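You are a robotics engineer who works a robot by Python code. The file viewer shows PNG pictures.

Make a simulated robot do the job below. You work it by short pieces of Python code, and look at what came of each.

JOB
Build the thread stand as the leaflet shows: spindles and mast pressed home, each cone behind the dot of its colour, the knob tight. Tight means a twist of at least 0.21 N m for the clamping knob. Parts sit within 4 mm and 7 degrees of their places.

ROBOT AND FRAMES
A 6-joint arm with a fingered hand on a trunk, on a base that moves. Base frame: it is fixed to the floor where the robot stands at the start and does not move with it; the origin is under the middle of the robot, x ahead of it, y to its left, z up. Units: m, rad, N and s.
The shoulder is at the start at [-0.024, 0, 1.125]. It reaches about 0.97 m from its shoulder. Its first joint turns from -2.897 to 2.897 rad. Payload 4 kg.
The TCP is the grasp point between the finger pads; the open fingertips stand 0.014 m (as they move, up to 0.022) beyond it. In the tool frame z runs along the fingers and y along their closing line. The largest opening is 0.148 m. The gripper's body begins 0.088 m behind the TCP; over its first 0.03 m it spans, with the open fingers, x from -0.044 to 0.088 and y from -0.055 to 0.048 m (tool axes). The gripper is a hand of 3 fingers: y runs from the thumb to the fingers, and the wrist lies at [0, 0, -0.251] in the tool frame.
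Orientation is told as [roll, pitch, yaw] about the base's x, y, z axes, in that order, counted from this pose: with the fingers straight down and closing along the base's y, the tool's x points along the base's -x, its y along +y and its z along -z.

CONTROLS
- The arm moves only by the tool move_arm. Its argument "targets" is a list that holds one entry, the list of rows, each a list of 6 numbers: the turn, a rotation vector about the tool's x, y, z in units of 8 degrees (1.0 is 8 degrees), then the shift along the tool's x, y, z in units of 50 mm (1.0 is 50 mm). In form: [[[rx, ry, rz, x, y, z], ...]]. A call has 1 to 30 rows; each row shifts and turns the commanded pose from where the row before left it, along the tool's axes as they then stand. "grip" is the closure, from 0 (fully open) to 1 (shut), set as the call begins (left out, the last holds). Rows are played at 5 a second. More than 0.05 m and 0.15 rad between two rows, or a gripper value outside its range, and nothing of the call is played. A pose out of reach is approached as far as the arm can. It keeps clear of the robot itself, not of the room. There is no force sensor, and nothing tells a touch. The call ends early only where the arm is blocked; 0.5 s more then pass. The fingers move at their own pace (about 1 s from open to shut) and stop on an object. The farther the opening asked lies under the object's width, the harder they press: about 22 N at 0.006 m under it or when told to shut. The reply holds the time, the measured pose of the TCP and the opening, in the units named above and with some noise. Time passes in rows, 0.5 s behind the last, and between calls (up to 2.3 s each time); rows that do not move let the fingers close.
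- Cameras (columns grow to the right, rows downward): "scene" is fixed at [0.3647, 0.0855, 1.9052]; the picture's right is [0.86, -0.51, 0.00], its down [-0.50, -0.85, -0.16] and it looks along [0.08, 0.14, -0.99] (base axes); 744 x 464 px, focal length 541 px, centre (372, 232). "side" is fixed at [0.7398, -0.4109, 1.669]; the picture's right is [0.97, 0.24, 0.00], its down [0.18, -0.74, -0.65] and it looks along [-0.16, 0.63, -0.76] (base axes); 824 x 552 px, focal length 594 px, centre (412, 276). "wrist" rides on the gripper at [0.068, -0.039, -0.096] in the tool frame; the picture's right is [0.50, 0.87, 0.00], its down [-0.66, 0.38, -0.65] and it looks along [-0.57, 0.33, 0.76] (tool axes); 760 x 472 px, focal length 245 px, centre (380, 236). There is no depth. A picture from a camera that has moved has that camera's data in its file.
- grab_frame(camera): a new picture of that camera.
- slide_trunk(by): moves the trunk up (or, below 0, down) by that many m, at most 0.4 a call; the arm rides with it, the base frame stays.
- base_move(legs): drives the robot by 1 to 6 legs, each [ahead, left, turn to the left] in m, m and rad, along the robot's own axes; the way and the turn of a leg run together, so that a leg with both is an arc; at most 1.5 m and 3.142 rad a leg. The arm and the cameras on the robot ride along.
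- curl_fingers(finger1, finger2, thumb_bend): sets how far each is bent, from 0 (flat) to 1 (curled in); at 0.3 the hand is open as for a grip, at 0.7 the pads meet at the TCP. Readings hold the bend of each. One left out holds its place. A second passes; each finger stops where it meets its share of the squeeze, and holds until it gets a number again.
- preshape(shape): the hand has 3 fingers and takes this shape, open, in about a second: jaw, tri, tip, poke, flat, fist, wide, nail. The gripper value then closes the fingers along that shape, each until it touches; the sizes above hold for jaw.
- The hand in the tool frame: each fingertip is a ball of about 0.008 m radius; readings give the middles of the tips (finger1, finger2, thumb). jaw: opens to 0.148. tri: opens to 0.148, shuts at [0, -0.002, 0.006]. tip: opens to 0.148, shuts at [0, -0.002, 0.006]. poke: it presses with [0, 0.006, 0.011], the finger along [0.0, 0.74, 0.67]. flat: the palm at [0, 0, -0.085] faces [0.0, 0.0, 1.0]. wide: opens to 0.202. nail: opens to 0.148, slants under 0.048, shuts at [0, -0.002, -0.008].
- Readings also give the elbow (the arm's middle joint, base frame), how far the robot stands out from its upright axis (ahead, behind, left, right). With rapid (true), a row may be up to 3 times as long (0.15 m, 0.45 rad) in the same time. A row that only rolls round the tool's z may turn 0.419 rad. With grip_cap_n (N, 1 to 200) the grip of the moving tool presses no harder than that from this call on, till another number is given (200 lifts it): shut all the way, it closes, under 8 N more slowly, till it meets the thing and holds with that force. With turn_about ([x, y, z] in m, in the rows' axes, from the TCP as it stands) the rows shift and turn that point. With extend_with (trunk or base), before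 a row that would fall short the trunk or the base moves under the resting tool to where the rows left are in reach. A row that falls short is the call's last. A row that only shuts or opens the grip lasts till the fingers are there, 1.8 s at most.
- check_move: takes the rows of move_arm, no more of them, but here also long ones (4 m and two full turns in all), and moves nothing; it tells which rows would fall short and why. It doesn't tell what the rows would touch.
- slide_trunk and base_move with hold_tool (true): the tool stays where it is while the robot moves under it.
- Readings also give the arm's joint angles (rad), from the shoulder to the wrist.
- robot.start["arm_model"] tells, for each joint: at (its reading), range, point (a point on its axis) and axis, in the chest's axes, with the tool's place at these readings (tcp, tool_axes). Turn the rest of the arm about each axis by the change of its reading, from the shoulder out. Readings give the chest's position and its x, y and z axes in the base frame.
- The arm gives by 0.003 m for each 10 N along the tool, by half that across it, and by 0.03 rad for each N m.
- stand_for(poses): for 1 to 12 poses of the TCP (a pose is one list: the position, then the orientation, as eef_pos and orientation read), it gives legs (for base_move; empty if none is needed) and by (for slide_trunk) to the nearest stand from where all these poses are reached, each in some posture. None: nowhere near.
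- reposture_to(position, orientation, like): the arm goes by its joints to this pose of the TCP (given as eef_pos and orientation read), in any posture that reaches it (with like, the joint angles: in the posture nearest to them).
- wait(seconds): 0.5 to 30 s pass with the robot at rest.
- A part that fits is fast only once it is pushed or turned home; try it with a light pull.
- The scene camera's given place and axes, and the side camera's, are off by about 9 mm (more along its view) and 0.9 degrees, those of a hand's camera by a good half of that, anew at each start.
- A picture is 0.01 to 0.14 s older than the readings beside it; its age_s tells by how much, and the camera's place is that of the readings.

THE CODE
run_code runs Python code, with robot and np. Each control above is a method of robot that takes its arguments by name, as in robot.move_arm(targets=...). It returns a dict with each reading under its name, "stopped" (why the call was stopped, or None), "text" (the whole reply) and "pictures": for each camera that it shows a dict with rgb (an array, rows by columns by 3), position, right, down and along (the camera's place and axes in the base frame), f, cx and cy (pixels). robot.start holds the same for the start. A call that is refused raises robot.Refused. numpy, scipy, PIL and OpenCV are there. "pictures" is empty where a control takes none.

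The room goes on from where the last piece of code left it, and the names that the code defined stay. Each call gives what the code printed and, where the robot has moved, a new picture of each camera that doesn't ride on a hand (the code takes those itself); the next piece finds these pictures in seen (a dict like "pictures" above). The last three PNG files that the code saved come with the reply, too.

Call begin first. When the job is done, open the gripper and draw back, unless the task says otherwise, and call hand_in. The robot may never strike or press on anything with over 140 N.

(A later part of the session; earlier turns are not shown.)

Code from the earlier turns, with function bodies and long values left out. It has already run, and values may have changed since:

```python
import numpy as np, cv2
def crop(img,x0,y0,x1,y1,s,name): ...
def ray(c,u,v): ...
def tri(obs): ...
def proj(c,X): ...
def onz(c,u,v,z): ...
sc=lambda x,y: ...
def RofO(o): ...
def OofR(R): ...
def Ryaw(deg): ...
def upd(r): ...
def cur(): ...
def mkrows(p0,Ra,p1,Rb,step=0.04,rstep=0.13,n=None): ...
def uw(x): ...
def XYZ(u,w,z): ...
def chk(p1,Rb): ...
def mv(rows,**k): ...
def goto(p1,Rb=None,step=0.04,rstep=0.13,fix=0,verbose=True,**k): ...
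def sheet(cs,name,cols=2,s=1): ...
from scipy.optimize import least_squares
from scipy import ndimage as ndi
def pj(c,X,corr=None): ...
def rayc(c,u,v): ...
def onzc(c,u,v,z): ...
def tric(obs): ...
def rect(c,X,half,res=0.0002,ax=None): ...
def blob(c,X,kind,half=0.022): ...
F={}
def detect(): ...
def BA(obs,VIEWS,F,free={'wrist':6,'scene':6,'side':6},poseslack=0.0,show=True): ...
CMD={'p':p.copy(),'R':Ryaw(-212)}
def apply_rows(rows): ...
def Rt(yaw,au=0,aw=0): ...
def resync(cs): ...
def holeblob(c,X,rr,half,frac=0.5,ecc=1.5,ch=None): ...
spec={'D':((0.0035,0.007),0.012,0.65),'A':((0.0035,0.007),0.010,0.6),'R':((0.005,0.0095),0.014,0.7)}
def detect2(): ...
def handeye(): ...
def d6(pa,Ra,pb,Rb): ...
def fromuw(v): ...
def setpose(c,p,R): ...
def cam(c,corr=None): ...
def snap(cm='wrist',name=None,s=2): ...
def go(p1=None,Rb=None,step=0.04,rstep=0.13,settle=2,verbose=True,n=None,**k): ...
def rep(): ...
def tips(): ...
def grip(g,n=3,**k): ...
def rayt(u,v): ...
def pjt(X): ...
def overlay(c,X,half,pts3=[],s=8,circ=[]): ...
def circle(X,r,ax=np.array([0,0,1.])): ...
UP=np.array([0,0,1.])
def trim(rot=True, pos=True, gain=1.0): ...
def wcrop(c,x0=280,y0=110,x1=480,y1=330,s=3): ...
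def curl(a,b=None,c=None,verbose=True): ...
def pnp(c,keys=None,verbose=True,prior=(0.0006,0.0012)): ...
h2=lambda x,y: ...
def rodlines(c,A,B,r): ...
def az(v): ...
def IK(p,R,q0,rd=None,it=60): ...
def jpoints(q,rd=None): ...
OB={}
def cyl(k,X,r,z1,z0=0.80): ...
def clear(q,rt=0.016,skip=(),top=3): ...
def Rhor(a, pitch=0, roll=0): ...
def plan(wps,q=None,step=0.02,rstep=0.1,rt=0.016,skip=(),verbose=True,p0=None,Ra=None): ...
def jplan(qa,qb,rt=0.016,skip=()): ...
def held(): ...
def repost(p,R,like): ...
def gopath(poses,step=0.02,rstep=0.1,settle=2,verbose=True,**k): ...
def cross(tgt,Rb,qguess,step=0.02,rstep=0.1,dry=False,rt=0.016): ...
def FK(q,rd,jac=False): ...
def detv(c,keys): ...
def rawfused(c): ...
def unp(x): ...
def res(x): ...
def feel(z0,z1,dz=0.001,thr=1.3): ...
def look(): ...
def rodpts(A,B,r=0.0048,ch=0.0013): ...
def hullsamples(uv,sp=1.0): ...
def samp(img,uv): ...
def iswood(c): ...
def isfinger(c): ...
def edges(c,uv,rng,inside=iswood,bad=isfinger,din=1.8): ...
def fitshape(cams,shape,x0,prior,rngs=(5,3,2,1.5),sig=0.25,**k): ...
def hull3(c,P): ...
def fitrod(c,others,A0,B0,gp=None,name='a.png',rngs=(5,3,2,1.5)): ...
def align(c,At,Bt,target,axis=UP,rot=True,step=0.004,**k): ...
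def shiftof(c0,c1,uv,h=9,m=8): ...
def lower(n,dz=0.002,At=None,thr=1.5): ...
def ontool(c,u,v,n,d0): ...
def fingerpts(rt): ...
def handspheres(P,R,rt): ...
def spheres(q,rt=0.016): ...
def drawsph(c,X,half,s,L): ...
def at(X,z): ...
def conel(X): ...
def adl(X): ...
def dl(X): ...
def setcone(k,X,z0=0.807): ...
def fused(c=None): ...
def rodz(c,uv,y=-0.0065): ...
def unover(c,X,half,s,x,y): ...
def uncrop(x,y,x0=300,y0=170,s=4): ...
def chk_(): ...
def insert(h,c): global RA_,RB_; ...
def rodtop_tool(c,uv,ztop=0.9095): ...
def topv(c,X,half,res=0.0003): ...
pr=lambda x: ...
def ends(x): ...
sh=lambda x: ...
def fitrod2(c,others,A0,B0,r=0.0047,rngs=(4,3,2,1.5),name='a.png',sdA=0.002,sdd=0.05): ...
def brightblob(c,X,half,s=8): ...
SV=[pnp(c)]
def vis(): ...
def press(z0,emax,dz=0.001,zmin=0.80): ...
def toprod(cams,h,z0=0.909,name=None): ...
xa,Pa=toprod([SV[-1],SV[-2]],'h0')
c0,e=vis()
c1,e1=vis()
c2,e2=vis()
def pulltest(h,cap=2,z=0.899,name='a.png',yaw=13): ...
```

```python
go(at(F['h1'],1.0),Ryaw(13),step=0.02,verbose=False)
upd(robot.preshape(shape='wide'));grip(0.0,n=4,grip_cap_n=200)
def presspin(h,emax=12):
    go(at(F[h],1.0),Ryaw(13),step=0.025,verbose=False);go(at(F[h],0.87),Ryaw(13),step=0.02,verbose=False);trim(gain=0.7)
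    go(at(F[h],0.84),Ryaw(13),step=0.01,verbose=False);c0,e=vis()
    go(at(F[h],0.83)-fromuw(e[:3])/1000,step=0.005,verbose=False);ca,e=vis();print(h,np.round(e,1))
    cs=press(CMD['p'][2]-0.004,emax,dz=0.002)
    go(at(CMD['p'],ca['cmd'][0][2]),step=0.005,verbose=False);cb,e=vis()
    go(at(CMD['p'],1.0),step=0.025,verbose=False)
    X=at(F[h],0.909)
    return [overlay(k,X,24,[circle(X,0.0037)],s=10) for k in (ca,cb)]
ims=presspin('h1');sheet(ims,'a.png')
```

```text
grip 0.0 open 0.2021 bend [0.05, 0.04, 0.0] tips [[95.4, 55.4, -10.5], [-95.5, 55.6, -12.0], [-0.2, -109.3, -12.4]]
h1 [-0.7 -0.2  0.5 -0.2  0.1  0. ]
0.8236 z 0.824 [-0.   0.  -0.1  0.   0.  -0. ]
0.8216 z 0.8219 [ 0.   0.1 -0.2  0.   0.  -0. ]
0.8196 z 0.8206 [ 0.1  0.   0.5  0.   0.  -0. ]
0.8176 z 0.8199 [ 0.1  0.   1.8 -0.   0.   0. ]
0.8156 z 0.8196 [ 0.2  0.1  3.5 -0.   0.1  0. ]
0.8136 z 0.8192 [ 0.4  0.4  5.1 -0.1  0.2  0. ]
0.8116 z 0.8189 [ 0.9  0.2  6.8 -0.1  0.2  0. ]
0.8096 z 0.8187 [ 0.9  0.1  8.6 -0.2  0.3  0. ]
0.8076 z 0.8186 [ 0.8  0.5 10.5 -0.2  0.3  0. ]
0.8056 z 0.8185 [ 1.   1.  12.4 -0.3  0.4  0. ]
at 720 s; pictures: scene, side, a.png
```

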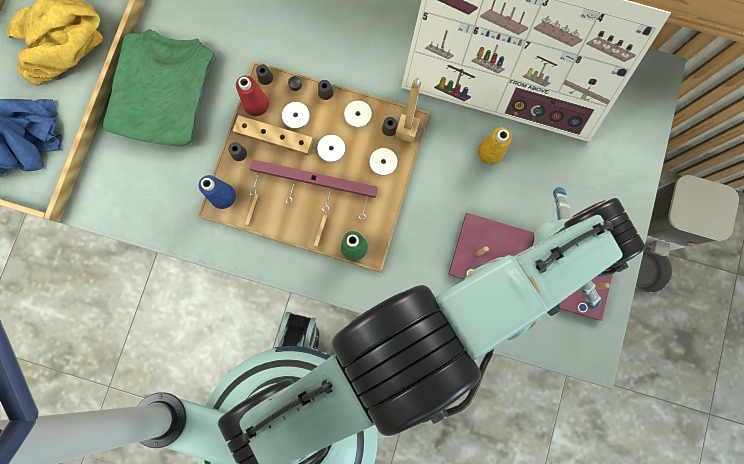

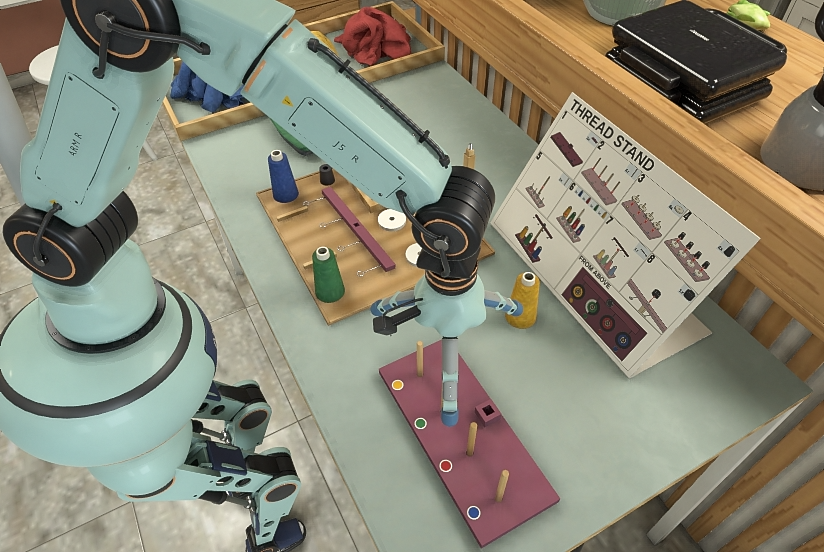

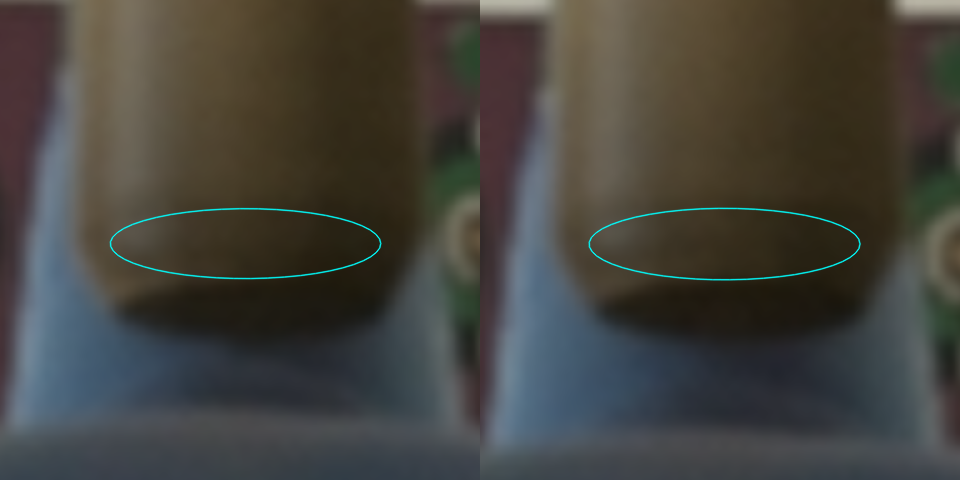

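```python
ims=presspin('h2',10)+presspin('h3',10);sheet(ims,'a.png',cols=4)
```

```text
h2 [-0.5 -0.1  0.9 -0.  -0.   0.1]
0.8237 z 0.8245 [-0.   0.1 -0.1  0.  -0.1  0. ]
0.8217 z 0.823 [ 0.1  0.2  0.4 -0.  -0.   0. ]
0.8197 z 0.8212 [ 0.1  0.2  0.7  0.  -0.   0. ]
0.8177 z 0.8204 [ 0.1  0.3  1.8 -0.   0.   0. ]
0.8157 z 0.8197 [ 0.3  0.1  3.1 -0.   0.   0. ]
0.8137 z 0.8194 [-0.3  0.1  4.8 -0.1  0.1  0. ]
0.8117 z 0.819 [ 0.3  0.3  6.5 -0.2  0.1  0. ]
0.8097 z 0.8188 [ 0.1  0.8  8.3 -0.3  0.2  0. ]
0.8077 z 0.8185 [ 0.3  0.6 10.  -0.3  0.2  0. ]
0.8057 z 0.8185 [ 0.3  0.7 11.9 -0.3  0.2  0. ]
h3 [-0.1 -1.   1.   0.  -0.   0.1]
0.8229 z 0.8239 [-0.   0.1  0.1 -0.   0.  -0. ]
0.8209 z 0.8217 [-0.5  1.  -0.1 -0.1  0.  -0. ]
0.8189 z 0.8205 [-0.4  1.   0.7 -0.1  0.1 -0. ]
0.8169 z 0.8199 [-0.4  1.1  2.1 -0.2  0.1 -0. ]
0.8149 z 0.8194 [-0.2  1.2  3.6 -0.2  0.1 -0. ]
0.8129 z 0.8193 [-0.1  1.5  5.5 -0.2  0.2 -0. ]
0.8109 z 0.819 [ 0.3  1.5  7.2 -0.2  0.3  0. ]
0.8089 z 0.8189 [ 0.3  1.3  9.1 -0.4  0.4 -0. ]
0.8069 z 0.8187 [ 0.4  1.3 10.9 -0.4  0.4 -0. ]
at 750 s; pictures: scene, side, a.png
```

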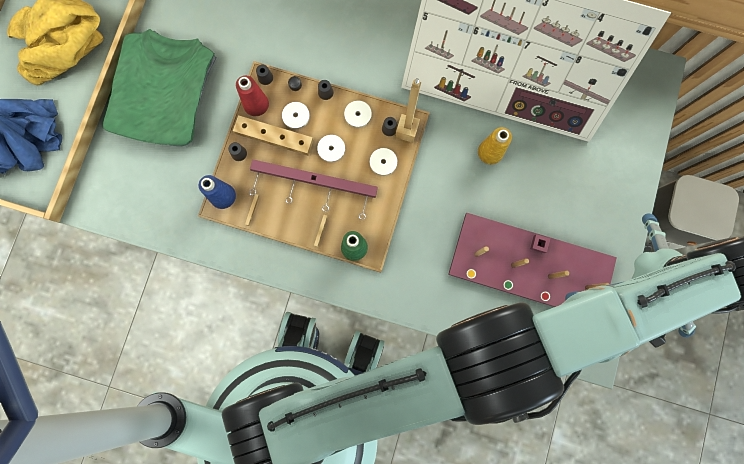

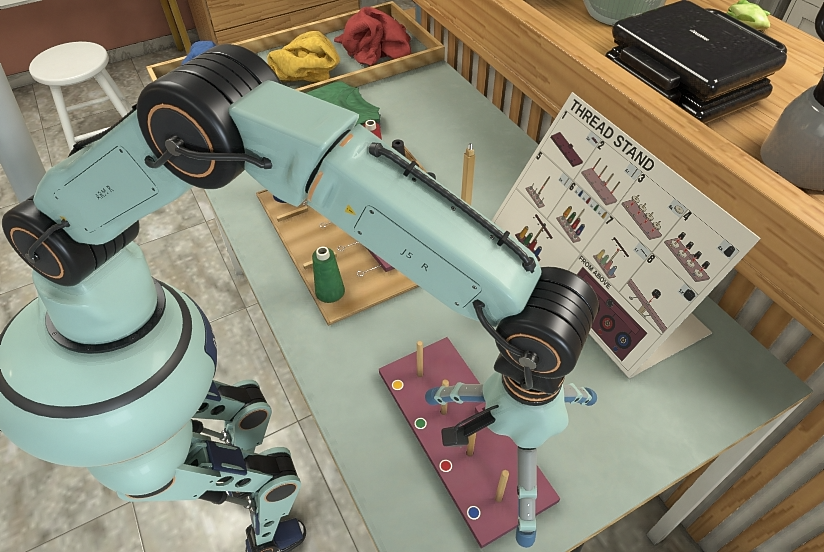

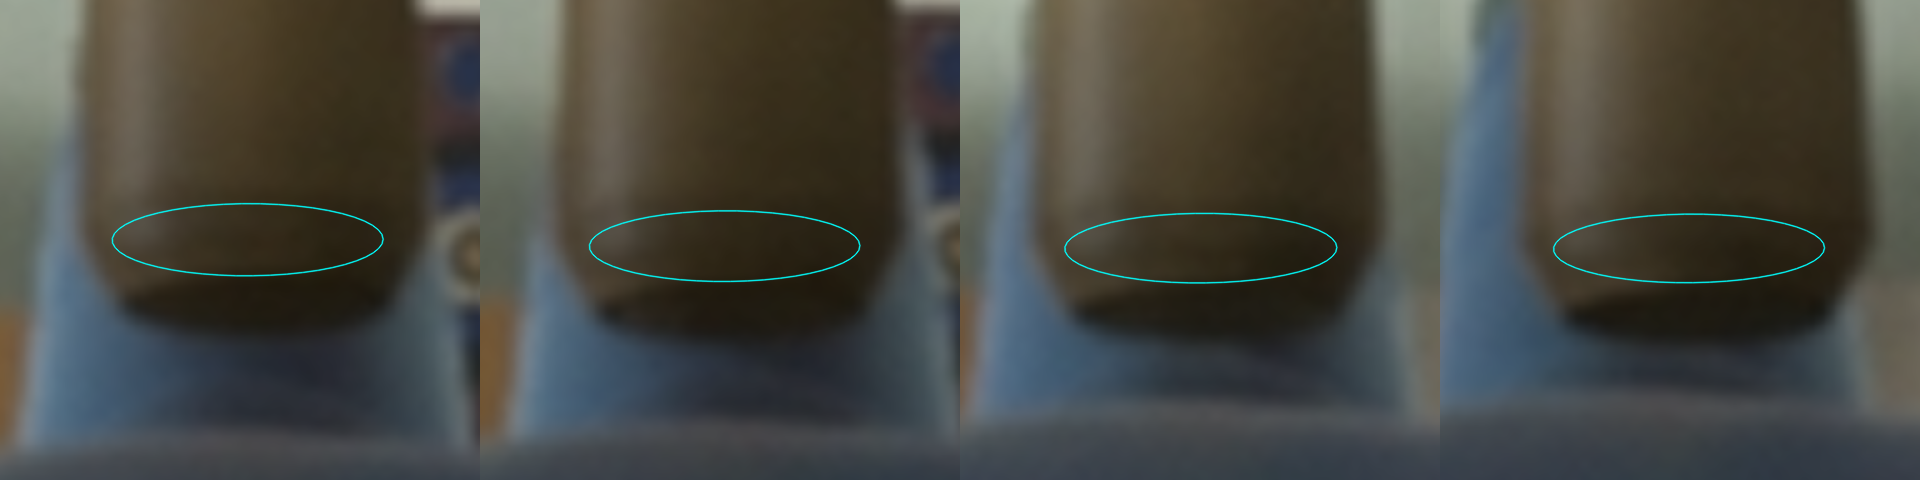

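```python
upd(robot.preshape(shape='tri'));grip(0.8,n=5,grip_cap_n=2)
ims=pulltest('h3',name=None)+pulltest('h2',name=None);sheet(ims,'a.png',cols=3)
cD=snap('side');crop(cD['rgb'],480,80,780,390,4,'b.png')
```

```text
grip 0.8 open 0.0298 bend [0.62, 0.62, 0.62] tips [[18.5, 11.2, 5.7], [-20.4, 10.2, 6.1], [-0.1, -22.9, 5.6]]
grip 1.0 open 0.0058 bend [0.68, 0.68, 0.68] tips [[10.0, 5.3, 5.9], [-10.2, 4.3, 7.0], [0.5, -12.3, 6.1]]
h3 top px [379.1 247.3] [379.6 241.7] if fixed [ 0.3 -5.5] [ 0.22  0.17 -0.32 -0.01 -0.01 -0.01]
grip 0.8 open 0.0294 bend [0.62, 0.62, 0.62] tips [[19.8, 11.0, 6.3], [-19.0, 10.8, 5.8], [-0.1, -22.7, 6.2]]
grip 1.0 open 0.0063 bend [0.68, 0.68, 0.68] tips [[9.4, 6.2, 5.8], [-9.8, 6.0, 7.0], [0.4, -11.1, 5.8]]
h2 top px [380.3 247.3] [380.4 242.3] if fixed [ 0.3 -4.8] [ 0.27  0.14 -0.83  0.01  0.05  0.  ]
grip 0.8 open 0.0287 bend [0.62, 0.62, 0.63] tips [[20.6, 10.9, 6.4], [-20.2, 10.8, 6.3], [-0.5, -23.1, 5.6]]
at 781 s; pictures: scene, side, a.png, b.png
```

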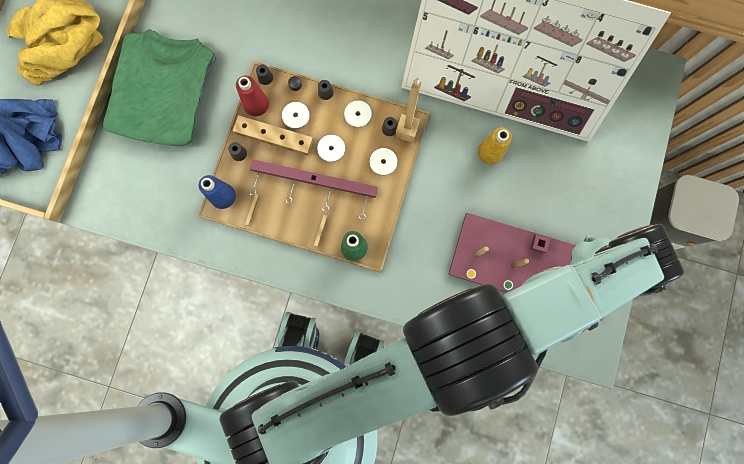

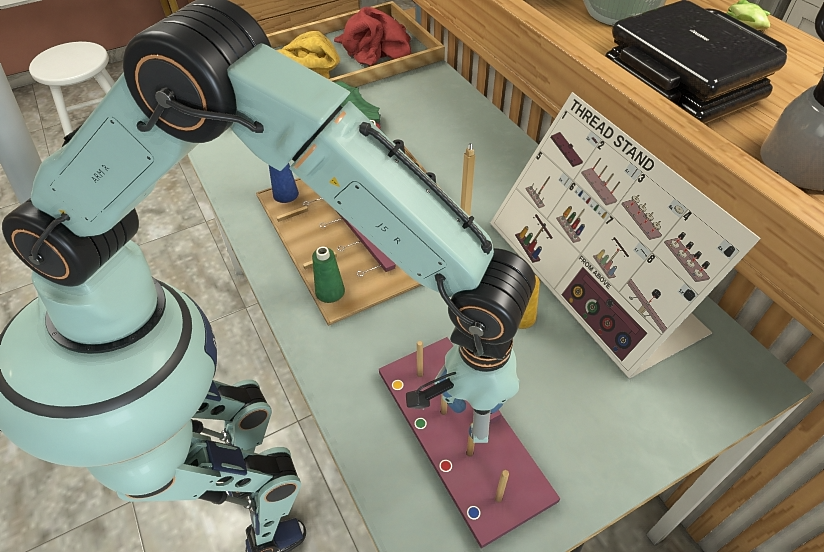

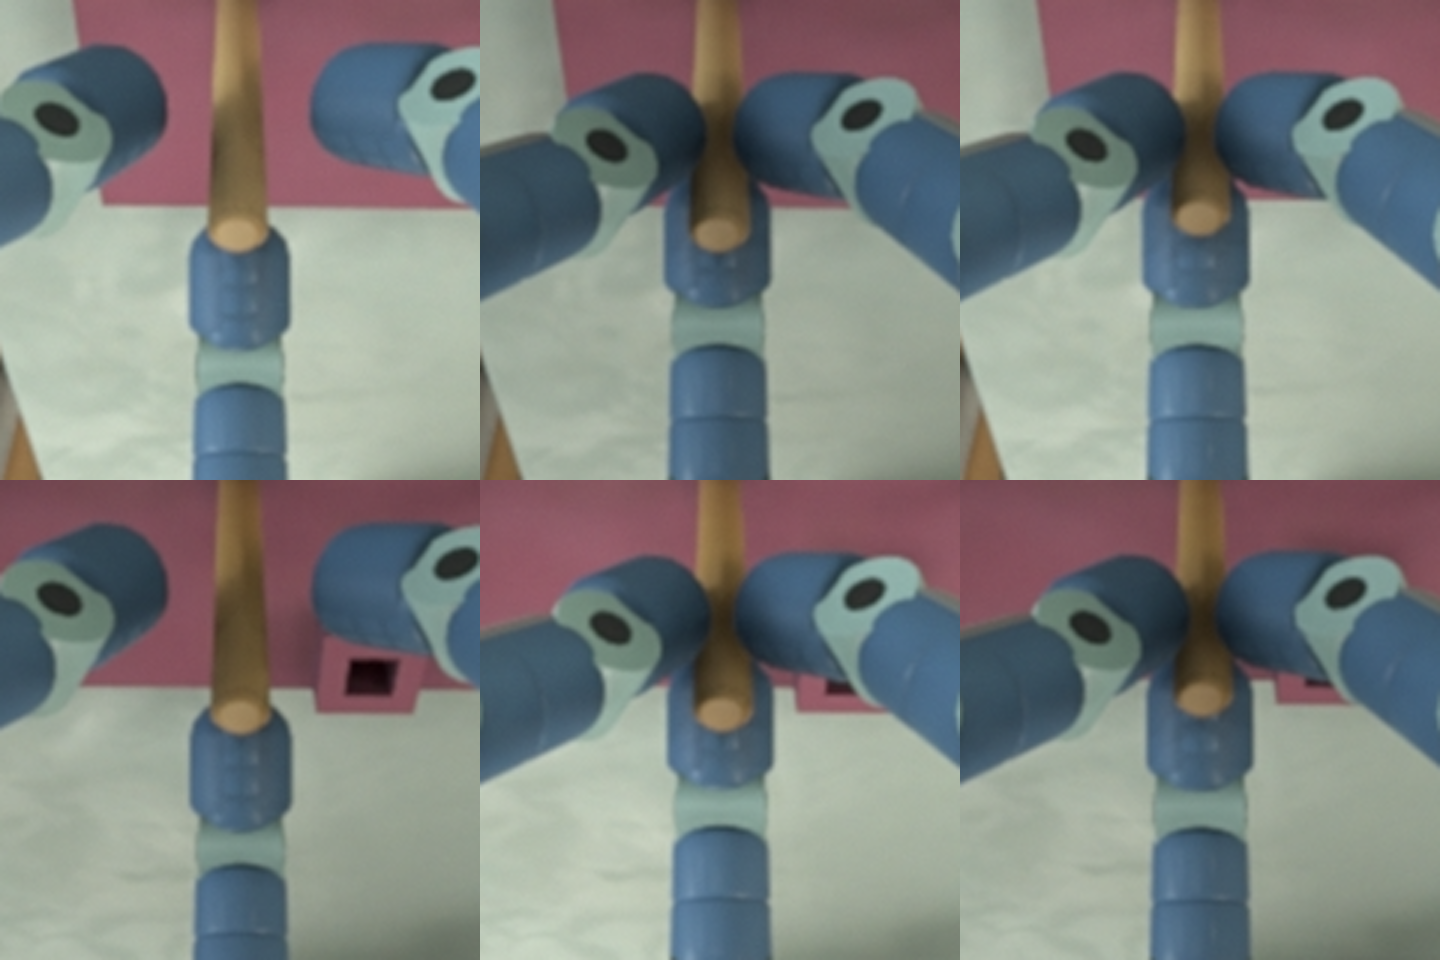

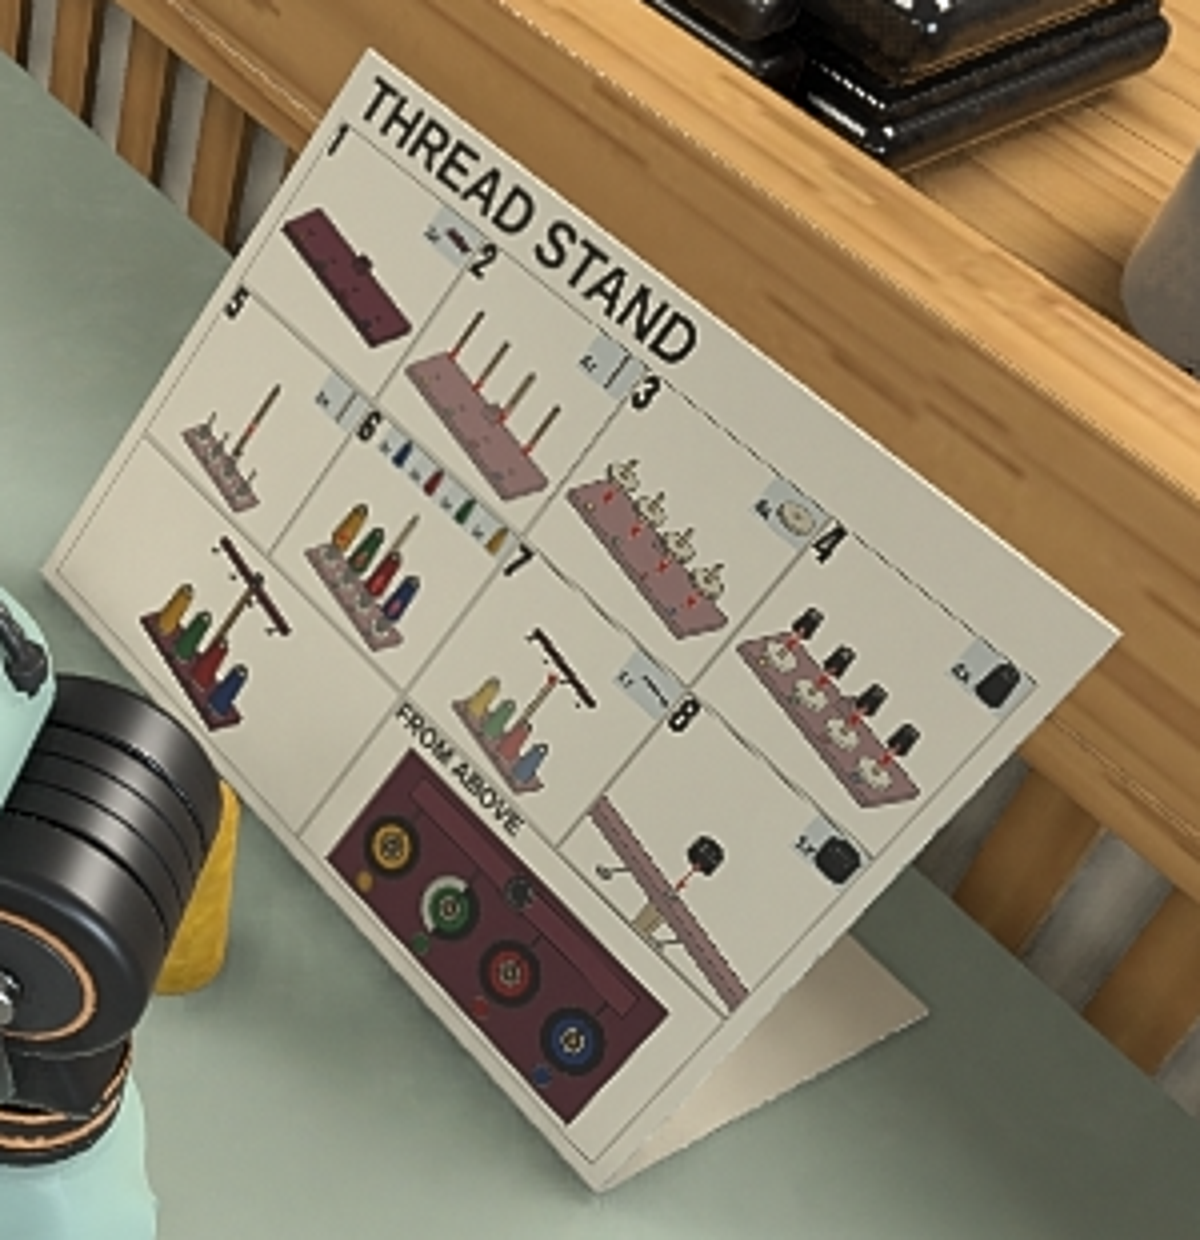

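```python
for k in ('D1','D2','D3','D4'): cyl(k,F[k],0.0285,0.815)
cyl('knob',XYZ(0.75,-0.11,0),0.015,0.83)
for i,w in enumerate(np.linspace(-0.135,0.122,14)): cyl('bar%d'%i,XYZ(0.561+(w+0.007)*0.06,w,0),0.012,0.821)
for i in range(4): cyl('P%d'%i,F['h%d'%i],0.005,0.911)
def qat(X,yaw):
    a=np.arctan2(X[1]-0.025,X[0]-0.179);j1=0.745-a
    q0=[j1,0.6,0,1.9,0,0.6,-(np.radians(yaw)+j1)-0.96]
    return IK(X,Ryaw(yaw),q0)
def bestyaw(X,zs,rt,skip,yaws=range(-200,141,10)):
    out=[]
    for y in yaws:
        w=[];ok=True
        for z in zs:
            q,e=qat(at(X,z),y)
            if e>1e-3 or abs(q[6])>2.85: ok=False;break
            w+=clear(q,rt,skip+('table',),top=1)
        if ok: m=min(w,key=lambda t:t[1]);out.append((m[1],y,m[0]))
    return sorted(out,reverse=True)
for k in ('D1','D2','D3','D4'): print(k,bestyaw(F[k],[0.8195,0.85,0.9,0.96],0.042,(k,))[:8])
```

```text
D1 [(5, 130, ('f0', 'rack13')), (5, 10, ('f2', 'rack13')), (5, -110, ('f1', 'rack13')), (1, 20, ('f1', 'knob')), (1, -100, ('f0', 'knob')), (-1, 120, ('f0', 'rack13')), (-1, 0, ('f2', 'rack13')), (-1, -120, ('f1', 'rack13'))]
D2 [(15, 40, ('f0', 'bar6')), (15, -80, ('f2', 'bar6')), (12, 50, ('f0', 'bar6')), (12, -70, ('f2', 'bar6')), (12, -190, ('f1', 'bar6')), (8, 60, ('f0', 'bar7')), (8, -60, ('f2', 'bar7')), (8, -180, ('f1', 'bar7'))]
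D3 [(18, -10, ('f0', 'A2')), (18, -130, ('f2', 'A2')), (17, 120, ('f0', 'A3')), (17, 0, ('f2', 'A3')), (17, -120, ('f1', 'A3')), (11, -20, ('f0', 'A2')), (11, -140, ('f2', 'A2')), (10, 70, ('f1', 'A2'))]
D4 [(7, 50, ('f0', 'bar12')), (7, -70, ('f2', 'bar12')), (6, 60, ('f0', 'bar13')), (6, 40, ('f1', 'A3')), (6, -60, ('f2', 'bar13')), (6, -80, ('f0', 'A3')), (3, 80, ('f2', 'mastblock')), (3, 70, ('f0', 'bar13'))]
at 781 s; pictures: none, as the robot has not moved
```

```python
print(spec)
def seehole(c,k,z=None):
    X=F[k] if z is None else at(F[k],z)
    b=holeblob(c,X,*spec[k[0]]);return b
def approach(k,yaw,zs=(0.96,0.89,0.85)):
    R_=Ryaw(yaw)
    go(at(F[k],zs[0]),R_,step=0.025,verbose=False);trim(gain=0.7)
    for z in zs[1:]:
        go(at(F[k],z),R_,step=0.015,verbose=False);c=snap();b=seehole(c,k)
        print(z,np.round(d6(*c['tool'],CMD['p'],CMD['R']),1),None if b is None else (np.round(uw(b[0]-F[k])*1000,1),round(b[1]*1000,1)))
        trim(gain=0.6)
    return c
wp=[(XYZ(0.53,0.45,0.98),None),(XYZ(0.56,0.25,0.98),Ryaw(0)),(XYZ(0.60,0.03,0.98),Ryaw(-10)),(at(F['D3'],0.97),None),(at(F['D3'],0.82),None)]
plan(wp,rt=0.042,skip=('D3','table'))
grip(0.545,n=3,grip_cap_n=8)
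gopath(wp[:4],step=0.03)
c=approach('D3',-10);sheet([c],'a.png',cols=1,s=2)
```

```text
{'D': ((0.0035, 0.007), 0.012, 0.65), 'A': ((0.0035, 0.007), 0.01, 0.6), 'R': ((0.005, 0.0095), 0.014, 0.7), 'B': ((0.005, 0.0095), 0.014, 0.7), 'Y': ((0.005, 0.0095), 0.014, 0.7), 'G': ((0.005, 0.0095), 0.014, 0.7)}
[0.53 0.45 0.98] q [ 0.73  0.49  1.65  0.11  0.91 -1.85] ikerr 0.0 dq 0.04 [(('f2', 'P2'), 38), (('f0', 'P1'), 40), (('f1', 'P2'), 55)]
[0.56 0.25 0.98] q [ 0.34  0.31  1.93  0.06  0.78 -1.21] ikerr 0.0 dq 0.07 [(('f2', 'P1'), 57), (('f0', 'P0'), 57), (('f2', 'P0'), 58)]
[0.6  0.03 0.98] q [-0.16  0.34  1.86 -0.03  0.81 -0.48] ikerr 0.0 dq 0.06 [(('f1', 'mast'), 53), (('hand', 'mast'), 82), (('f2', 'cG4'), 103)]
[0.724 0.041 0.97 ] q [-0.11  0.64  1.35 -0.02  1.02 -0.54] ikerr 0.0 dq 0.08 [(('hand', 'mast'), 67), (('f2', 'mast'), 67), (('f1', 'mast'), 78)]
[0.724 0.041 0.82 ] q [-0.1   0.87  1.38 -0.02  0.76 -0.53] ikerr 0.0 dq 0.04 [(('f0', 'A2'), 18), (('f2', 'A3'), 26), (('f2', 'D4'), 36)]
grip 0.545 open 0.0662 bend [0.52, 0.52, 0.52] tips [[35.9, 21.2, 5.4], [-35.7, 21.5, 6.1], [-0.1, -41.9, 6.1]]
at [0.7241 0.0417 0.9692] err [ 0.4  0.5 -0.8] [-0.21 -0.07 -0.25] open 0.0663
0.89 [ 0.6 -0.7 -0.2  0.3 -0.2 -0.3] (array([-0.5, -0.4,  0. ]), np.float64(5.6))
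0.85 [ 0.3  1.   0.1 -0.2 -0.1  0.2] (array([ 0.1, -0.1,  0. ]), np.float64(5.8))
at 791 s; pictures: scene, side, a.png
```

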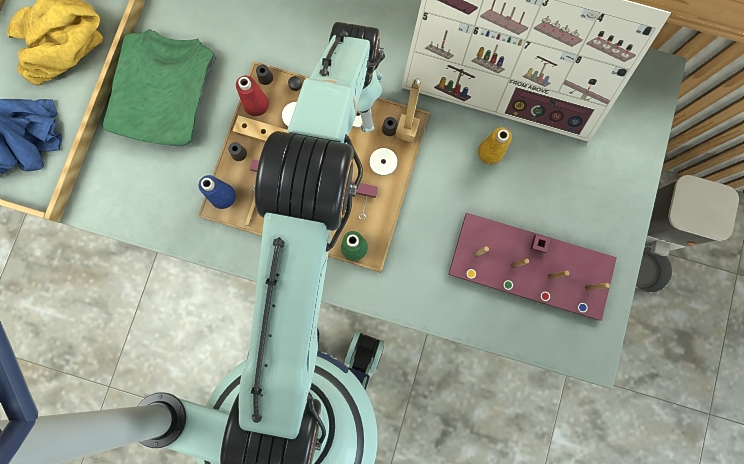

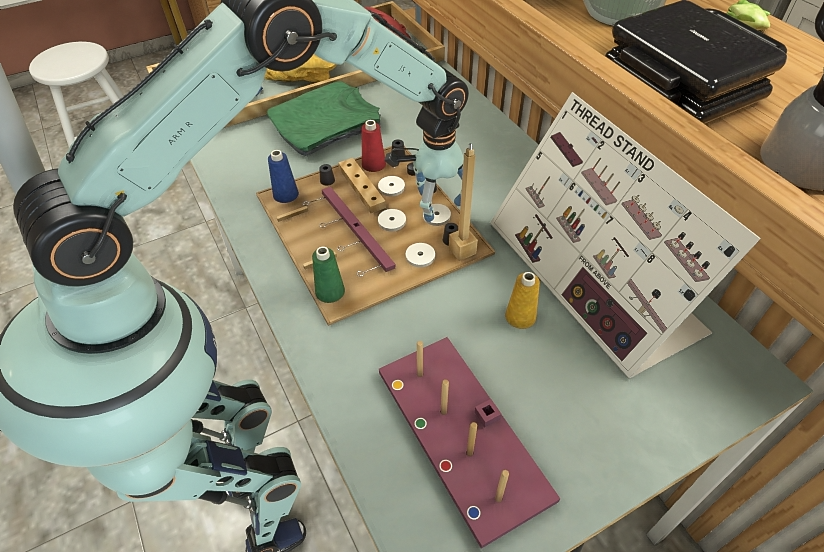

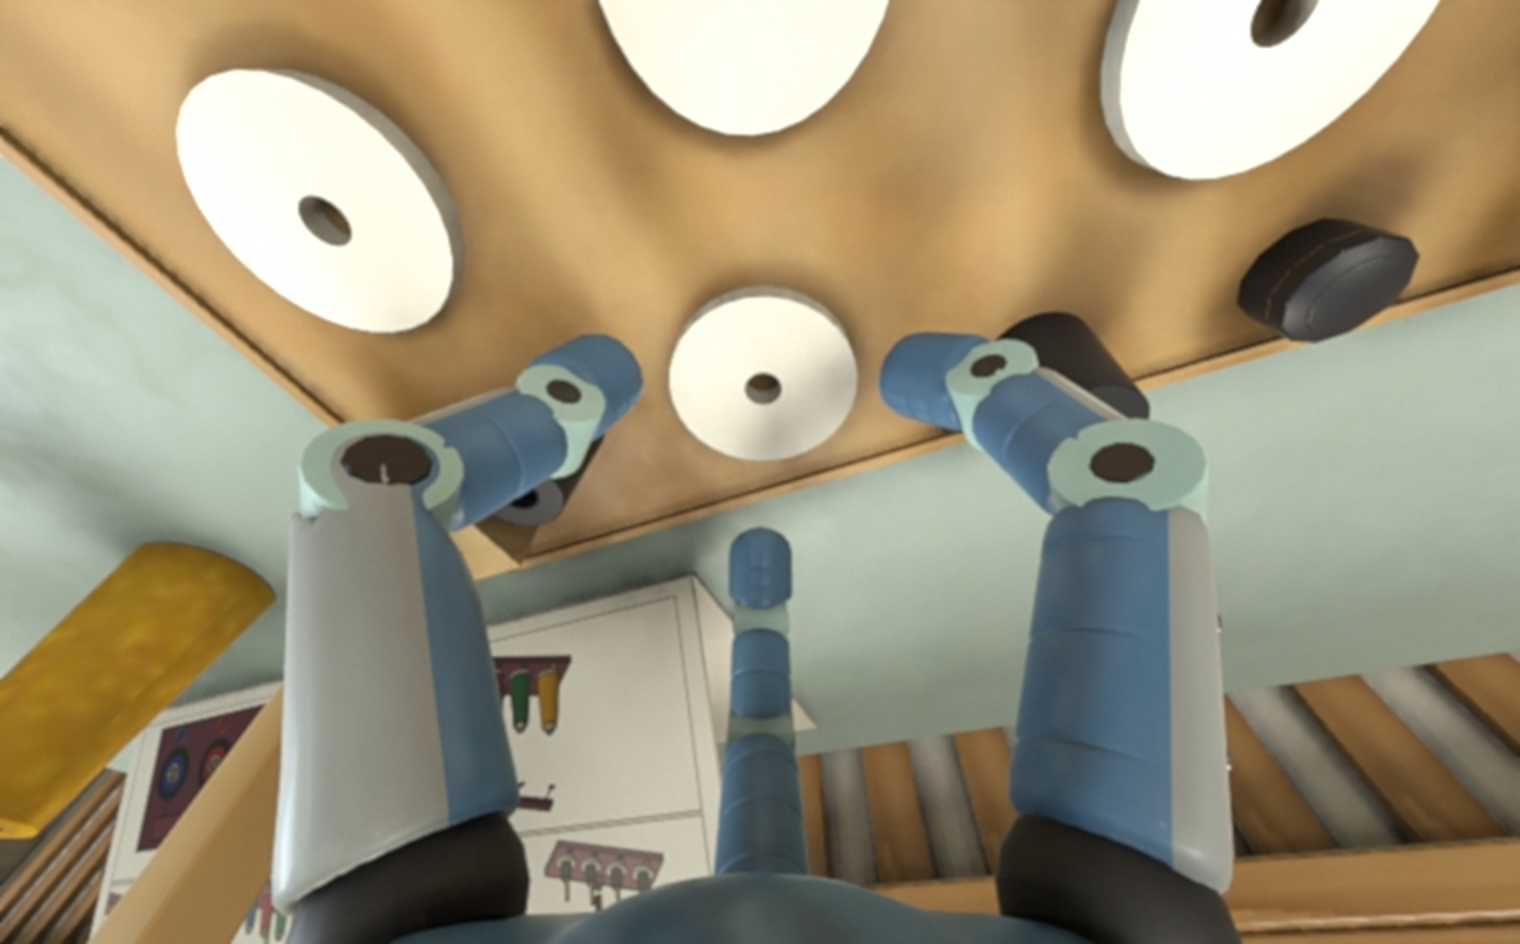

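```python
k='D3'
go(at(F[k],0.827),step=0.008,verbose=False)
feel(0.823,0.816,thr=1.0)
go(CMD['p']+UP*0.001,verbose=False)
ca=snap();grip(0.60,n=3,grip_cap_n=8);grip(1.0,n=7,grip_cap_n=8);cb=snap()
p,R=cb['tool'];b=seehole(cb,k);Ht=R.T@(b[0]-p);print('hole in tool',np.round(Ht*1000,1))
go(CMD['p']+UP*0.015,step=0.004,verbose=False);go(CMD['p']+UP*0.03,step=0.008);cc_=snap();print(held())
p,R=cc_['tool'];b=holeblob(cc_,p+R@Ht,*spec['D']);print(np.round(R.T@(b[0]-p)*1000,1))
sheet([wcrop(x,280,140,480,320,3) for x in (ca,cb,cc_)],'a.png',cols=3)
```

```text
0.823 [-0.4 -0.2 -0.2 -0.1 -0.   0. ] 0.0663
0.822 [-0.1 -0.5 -0.  -0.1 -0.   0. ] 0.0663
0.821 [-0.  -0.3  0.5 -0.2  0.1  0.1] 0.0663
0.82 [ 0.3 -0.7  1.7  0.2  0.1  0.1] 0.067
grip 0.6 open 0.0595 bend [0.53, 0.54, 0.54] tips [[33.5, 19.2, 5.4], [-33.8, 19.6, 5.9], [-0.4, -37.4, 5.7]]
grip 1.0 open 0.0508 bend [0.56, 0.56, 0.57] tips [[30.2, 17.3, 5.9], [-28.5, 16.9, 5.9], [-0.1, -30.2, 6.2]]
hole in tool [1.3 1.8 6.8]
at [0.7239 0.041  0.8655] err [ 0.2 -0.1 -0.5] [0.03 0.07 0.09] open 0.0508
(0.0508, [[30.2, 17.3, 5.9], [-28.5, 16.9, 5.9], [-0.6, -31.1, 4.7]])
[1.5 1.9 6.8]
at 802 s; pictures: scene, side, a.png
```

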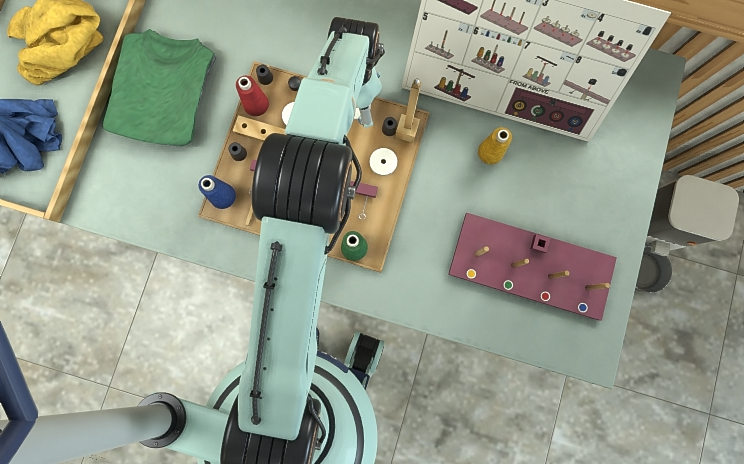

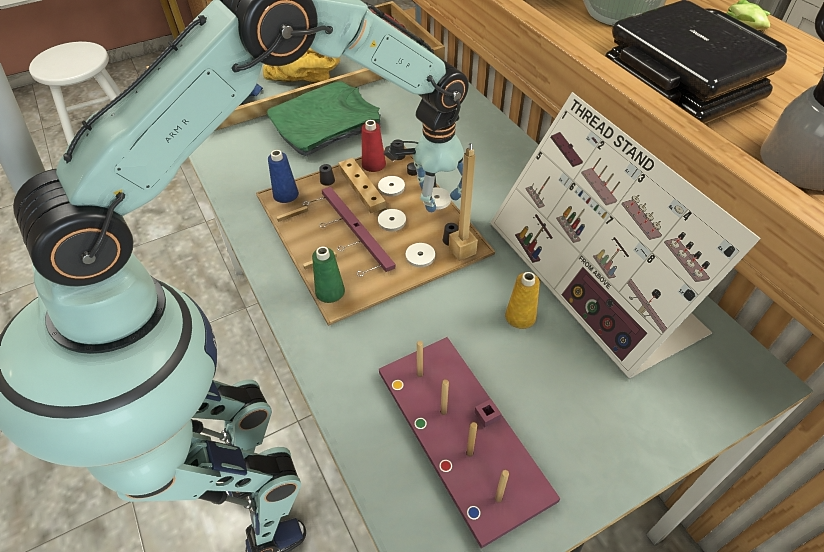

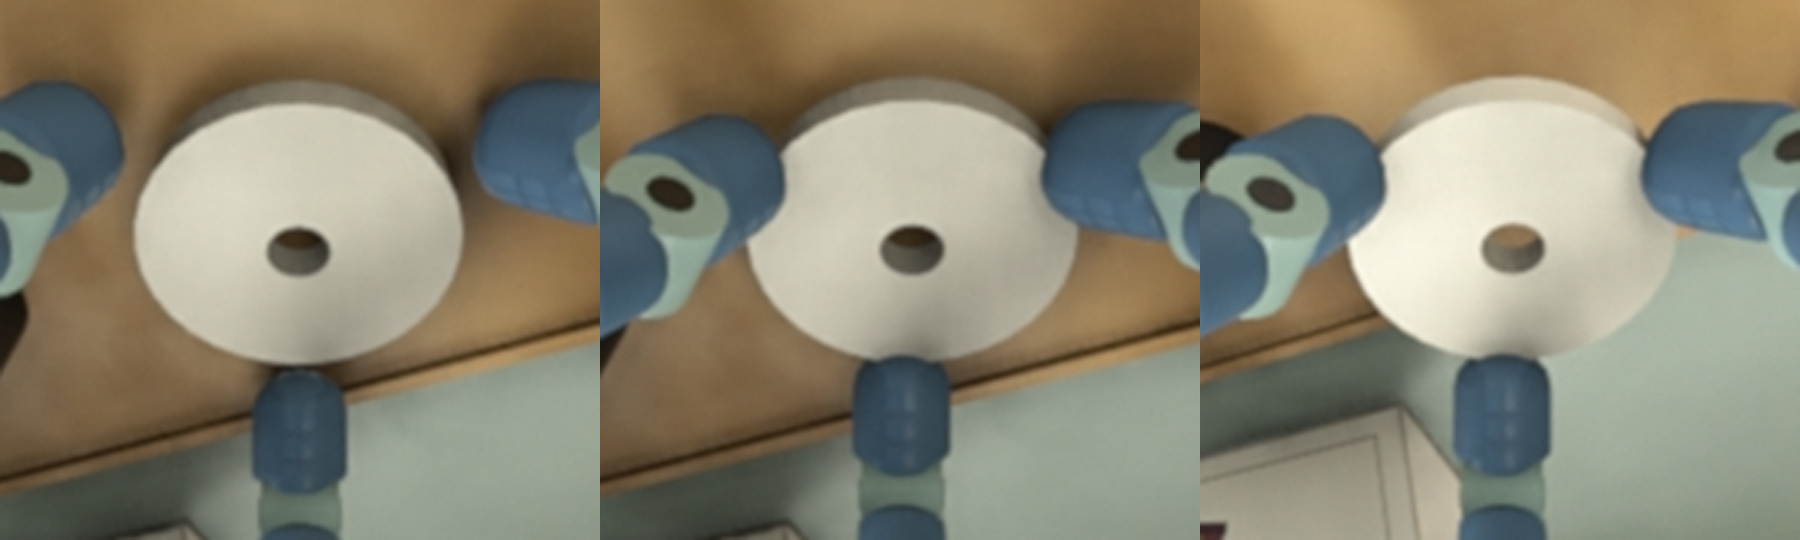

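```python
def inhand(c,Ht,kind='D'):
    p,R=c['tool'];b=holeblob(c,p+R@Ht,*spec[kind])
    return None if b is None else R.T@(b[0]-p)
for o in [x for x in OB if x=='D3']: del OB[o]
gopath([(at(F['D3'],0.95),None),(XYZ(0.60,0.05,0.95),None),(XYZ(0.57,0.25,0.95),Ryaw(0))],step=0.022)
print(held(),np.round(inhand(snap(),Ht)*1000,1))
gopath([(XYZ(0.56,0.55,0.95),Ryaw(13)),(at(F['h3'],0.95),Ryaw(13))],step=0.022)
c,e=vis();print(held(),np.round(e,1),np.round(inhand(c,Ht)*1000,1))
T3=at(F['h3'],0.911)
sheet([overlay(c,T3,90,[circle(T3,0.0037),circle(c['tool'][0]+c['tool'][1]@Ht,0.0056)],s=5)],'a.png',cols=1)
```

```text
at [0.5696 0.2496 0.9494] err [-0.4 -0.4 -0.6] [-0.07  0.01  0.18] open 0.0495
Traceback (most recent call last):
  File "code118", line 6, in <module>
    print(held(),np.round(inhand(snap(),Ht)*1000,1))
                          ~~~~~~~~~~~~~~~~~^~~~~
TypeError: unsupported operand type(s) for *: 'NoneType' and 'int'
at 806 s; pictures: scene, side
```

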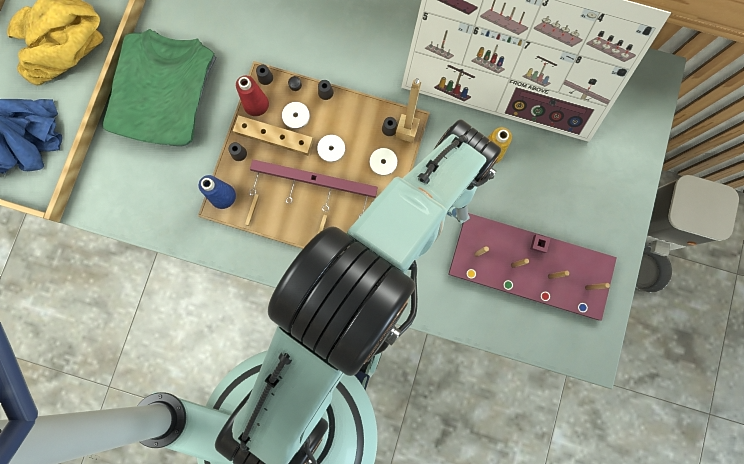

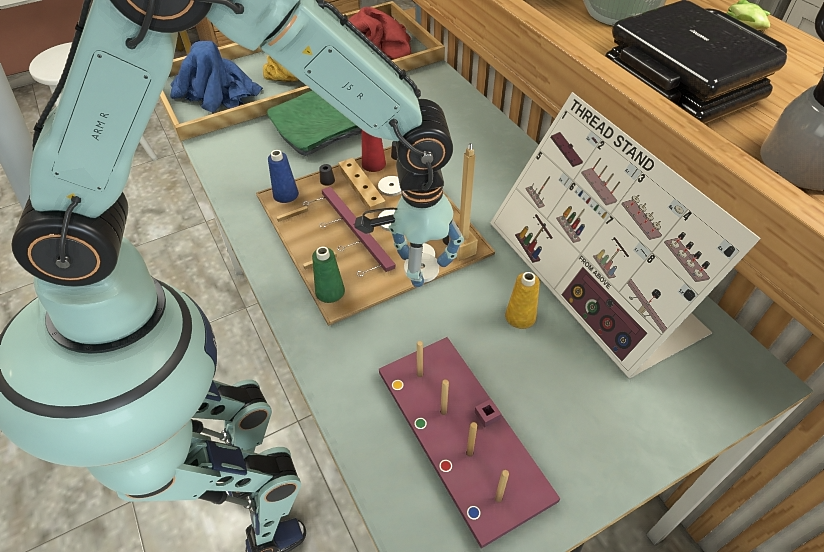

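```python
c=snap();print(held())
p,R=c['tool']
sheet([overlay(x,x['tool'][0]+x['tool'][1]@Ht,90,[circle(x['tool'][0]+x['tool'][1]@Ht,0.0056),circle(x['tool'][0]+x['tool'][1]@Ht,0.0285)],s=5) for x in (cc_,c)],'a.png')
```

```text
(0.0495, [[29.3, 17.4, 5.1], [-29.7, 16.2, 5.9], [-0.2, -30.9, 6.8]])
at 806 s; pictures: a.png
```

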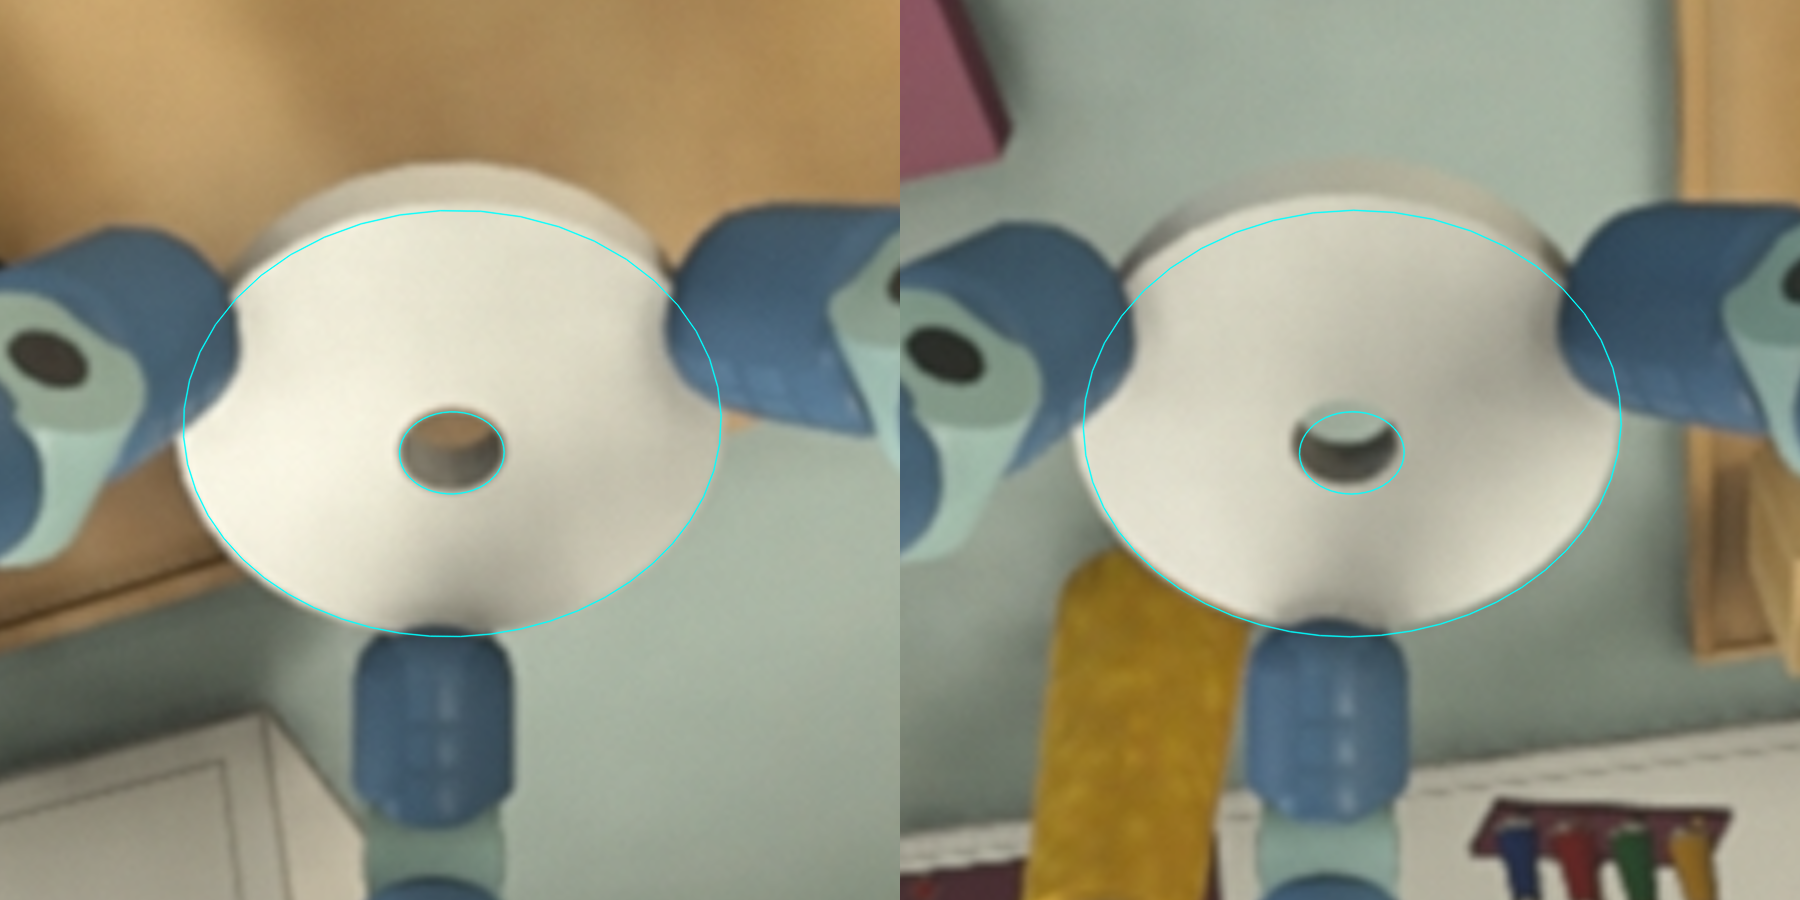

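```python
def ringedge(c,P,ctr,rng=5,sign=1,ch=None):
    # edge points along a projected ring; sign=+1: brighter inside
    uv=pj(c,P[:-1]);c0=pj(c,ctr);g=c['rgb'].astype(np.float32);g=g.min(-1) if ch is None else g[...,ch];out=[]
    for i,x in enumerate(uv):
        t=uv[(i+1)%len(uv)]-uv[i-1];n=np.array([t[1],-t[0]]);n/=np.linalg.norm(n)
        if n@(x-c0)<0: n=-n
        s=np.arange(-rng,rng+.01,0.25);Q=x+s[:,None]*n
        v=ndi.map_coordinates(g,[Q[:,1],Q[:,0]],order=1);d=-sign*np.gradient(ndi.gaussian_filter1d(v,2));j=np.argmax(d)
        if 0<j<len(s)-1 and d[j]>1.2:
            o=0.5*(d[j-1]-d[j+1])/(d[j-1]-2*d[j]+d[j+1]);out.append((i,n,x+(s[j]+o*0.25)*n))
    return out
def fitdisc(c,H0,r=0.029,rh=0.0057,freer=False,verbose=True):
    p,R=c['tool'];x=np.r_[H0,0,0,r]
    def rings(x):
        ax=R@np.array([x[3]*10,x[4]*10,1]);ax/=np.linalg.norm(ax);C=p+R@x[:3]
        a=R[:,0]-ax*(ax@R[:,0]);a/=np.linalg.norm(a);b=np.cross(ax,a);t=np.linspace(0,2*np.pi,73)[:,None];E=np.cos(t)*a+np.sin(t)*b
        return C,C+x[5]*E,C+rh*E
    ang=np.arange(73)*5;ok=np.array([min(abs((a-f+180)%360-180) for f in (30,150,270))>24 for a in ang])
    for rng in (4,2,1.5):
        C,P,Q=rings(x);e1=[e for e in ringedge(c,P,C,rng,1) if ok[e[0]]];e2=ringedge(c,Q,C,rng,-1)[::2]
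        def res(x):
            C,P,Q=rings(x);a=pj(c,P);b=pj(c,Q)
            return np.r_[[(a[i]-e)@n/0.15 for i,n,e in e1],[(b[i]-e)@n/0.3 for i,n,e in e2],((x[2]-H0[2]) if freer else (x[5]-r))*1e5*np.ones(20)]
        s=least_squares(res,x,x_scale=0.001,loss='soft_l1');x=s.x
    if verbose: print('disc',np.round(x[:3]*1000,2),'tilt',np.round(np.degrees(x[3:5]*10),1),'r',round(x[5]*1000,2),len(e1),len(e2),round(np.std(s.fun[:-20]),2))
    return x
x=fitdisc(ca,ca['tool'][1].T@(F['D3']-ca['tool'][0]),freer=True);RD=x[5]
for k_ in (cb,cc_,c): x=fitdisc(k_,Ht,RD)
```

```text
disc [-0.51 -0.17  7.09] tilt [ 0.1 -0.1] r 29.11 45 36 0.59
disc [1.29 1.61 6.78] tilt [0.1 0. ] r 29.11 45 36 0.59
disc [1.26 1.75 7.2 ] tilt [-0. -1.] r 29.11 42 36 0.55
disc [1.08 1.04 8.13] tilt [0.3 0.7] r 29.11 45 33 0.77
at 806 s; pictures: none, as the robot has not moved
```

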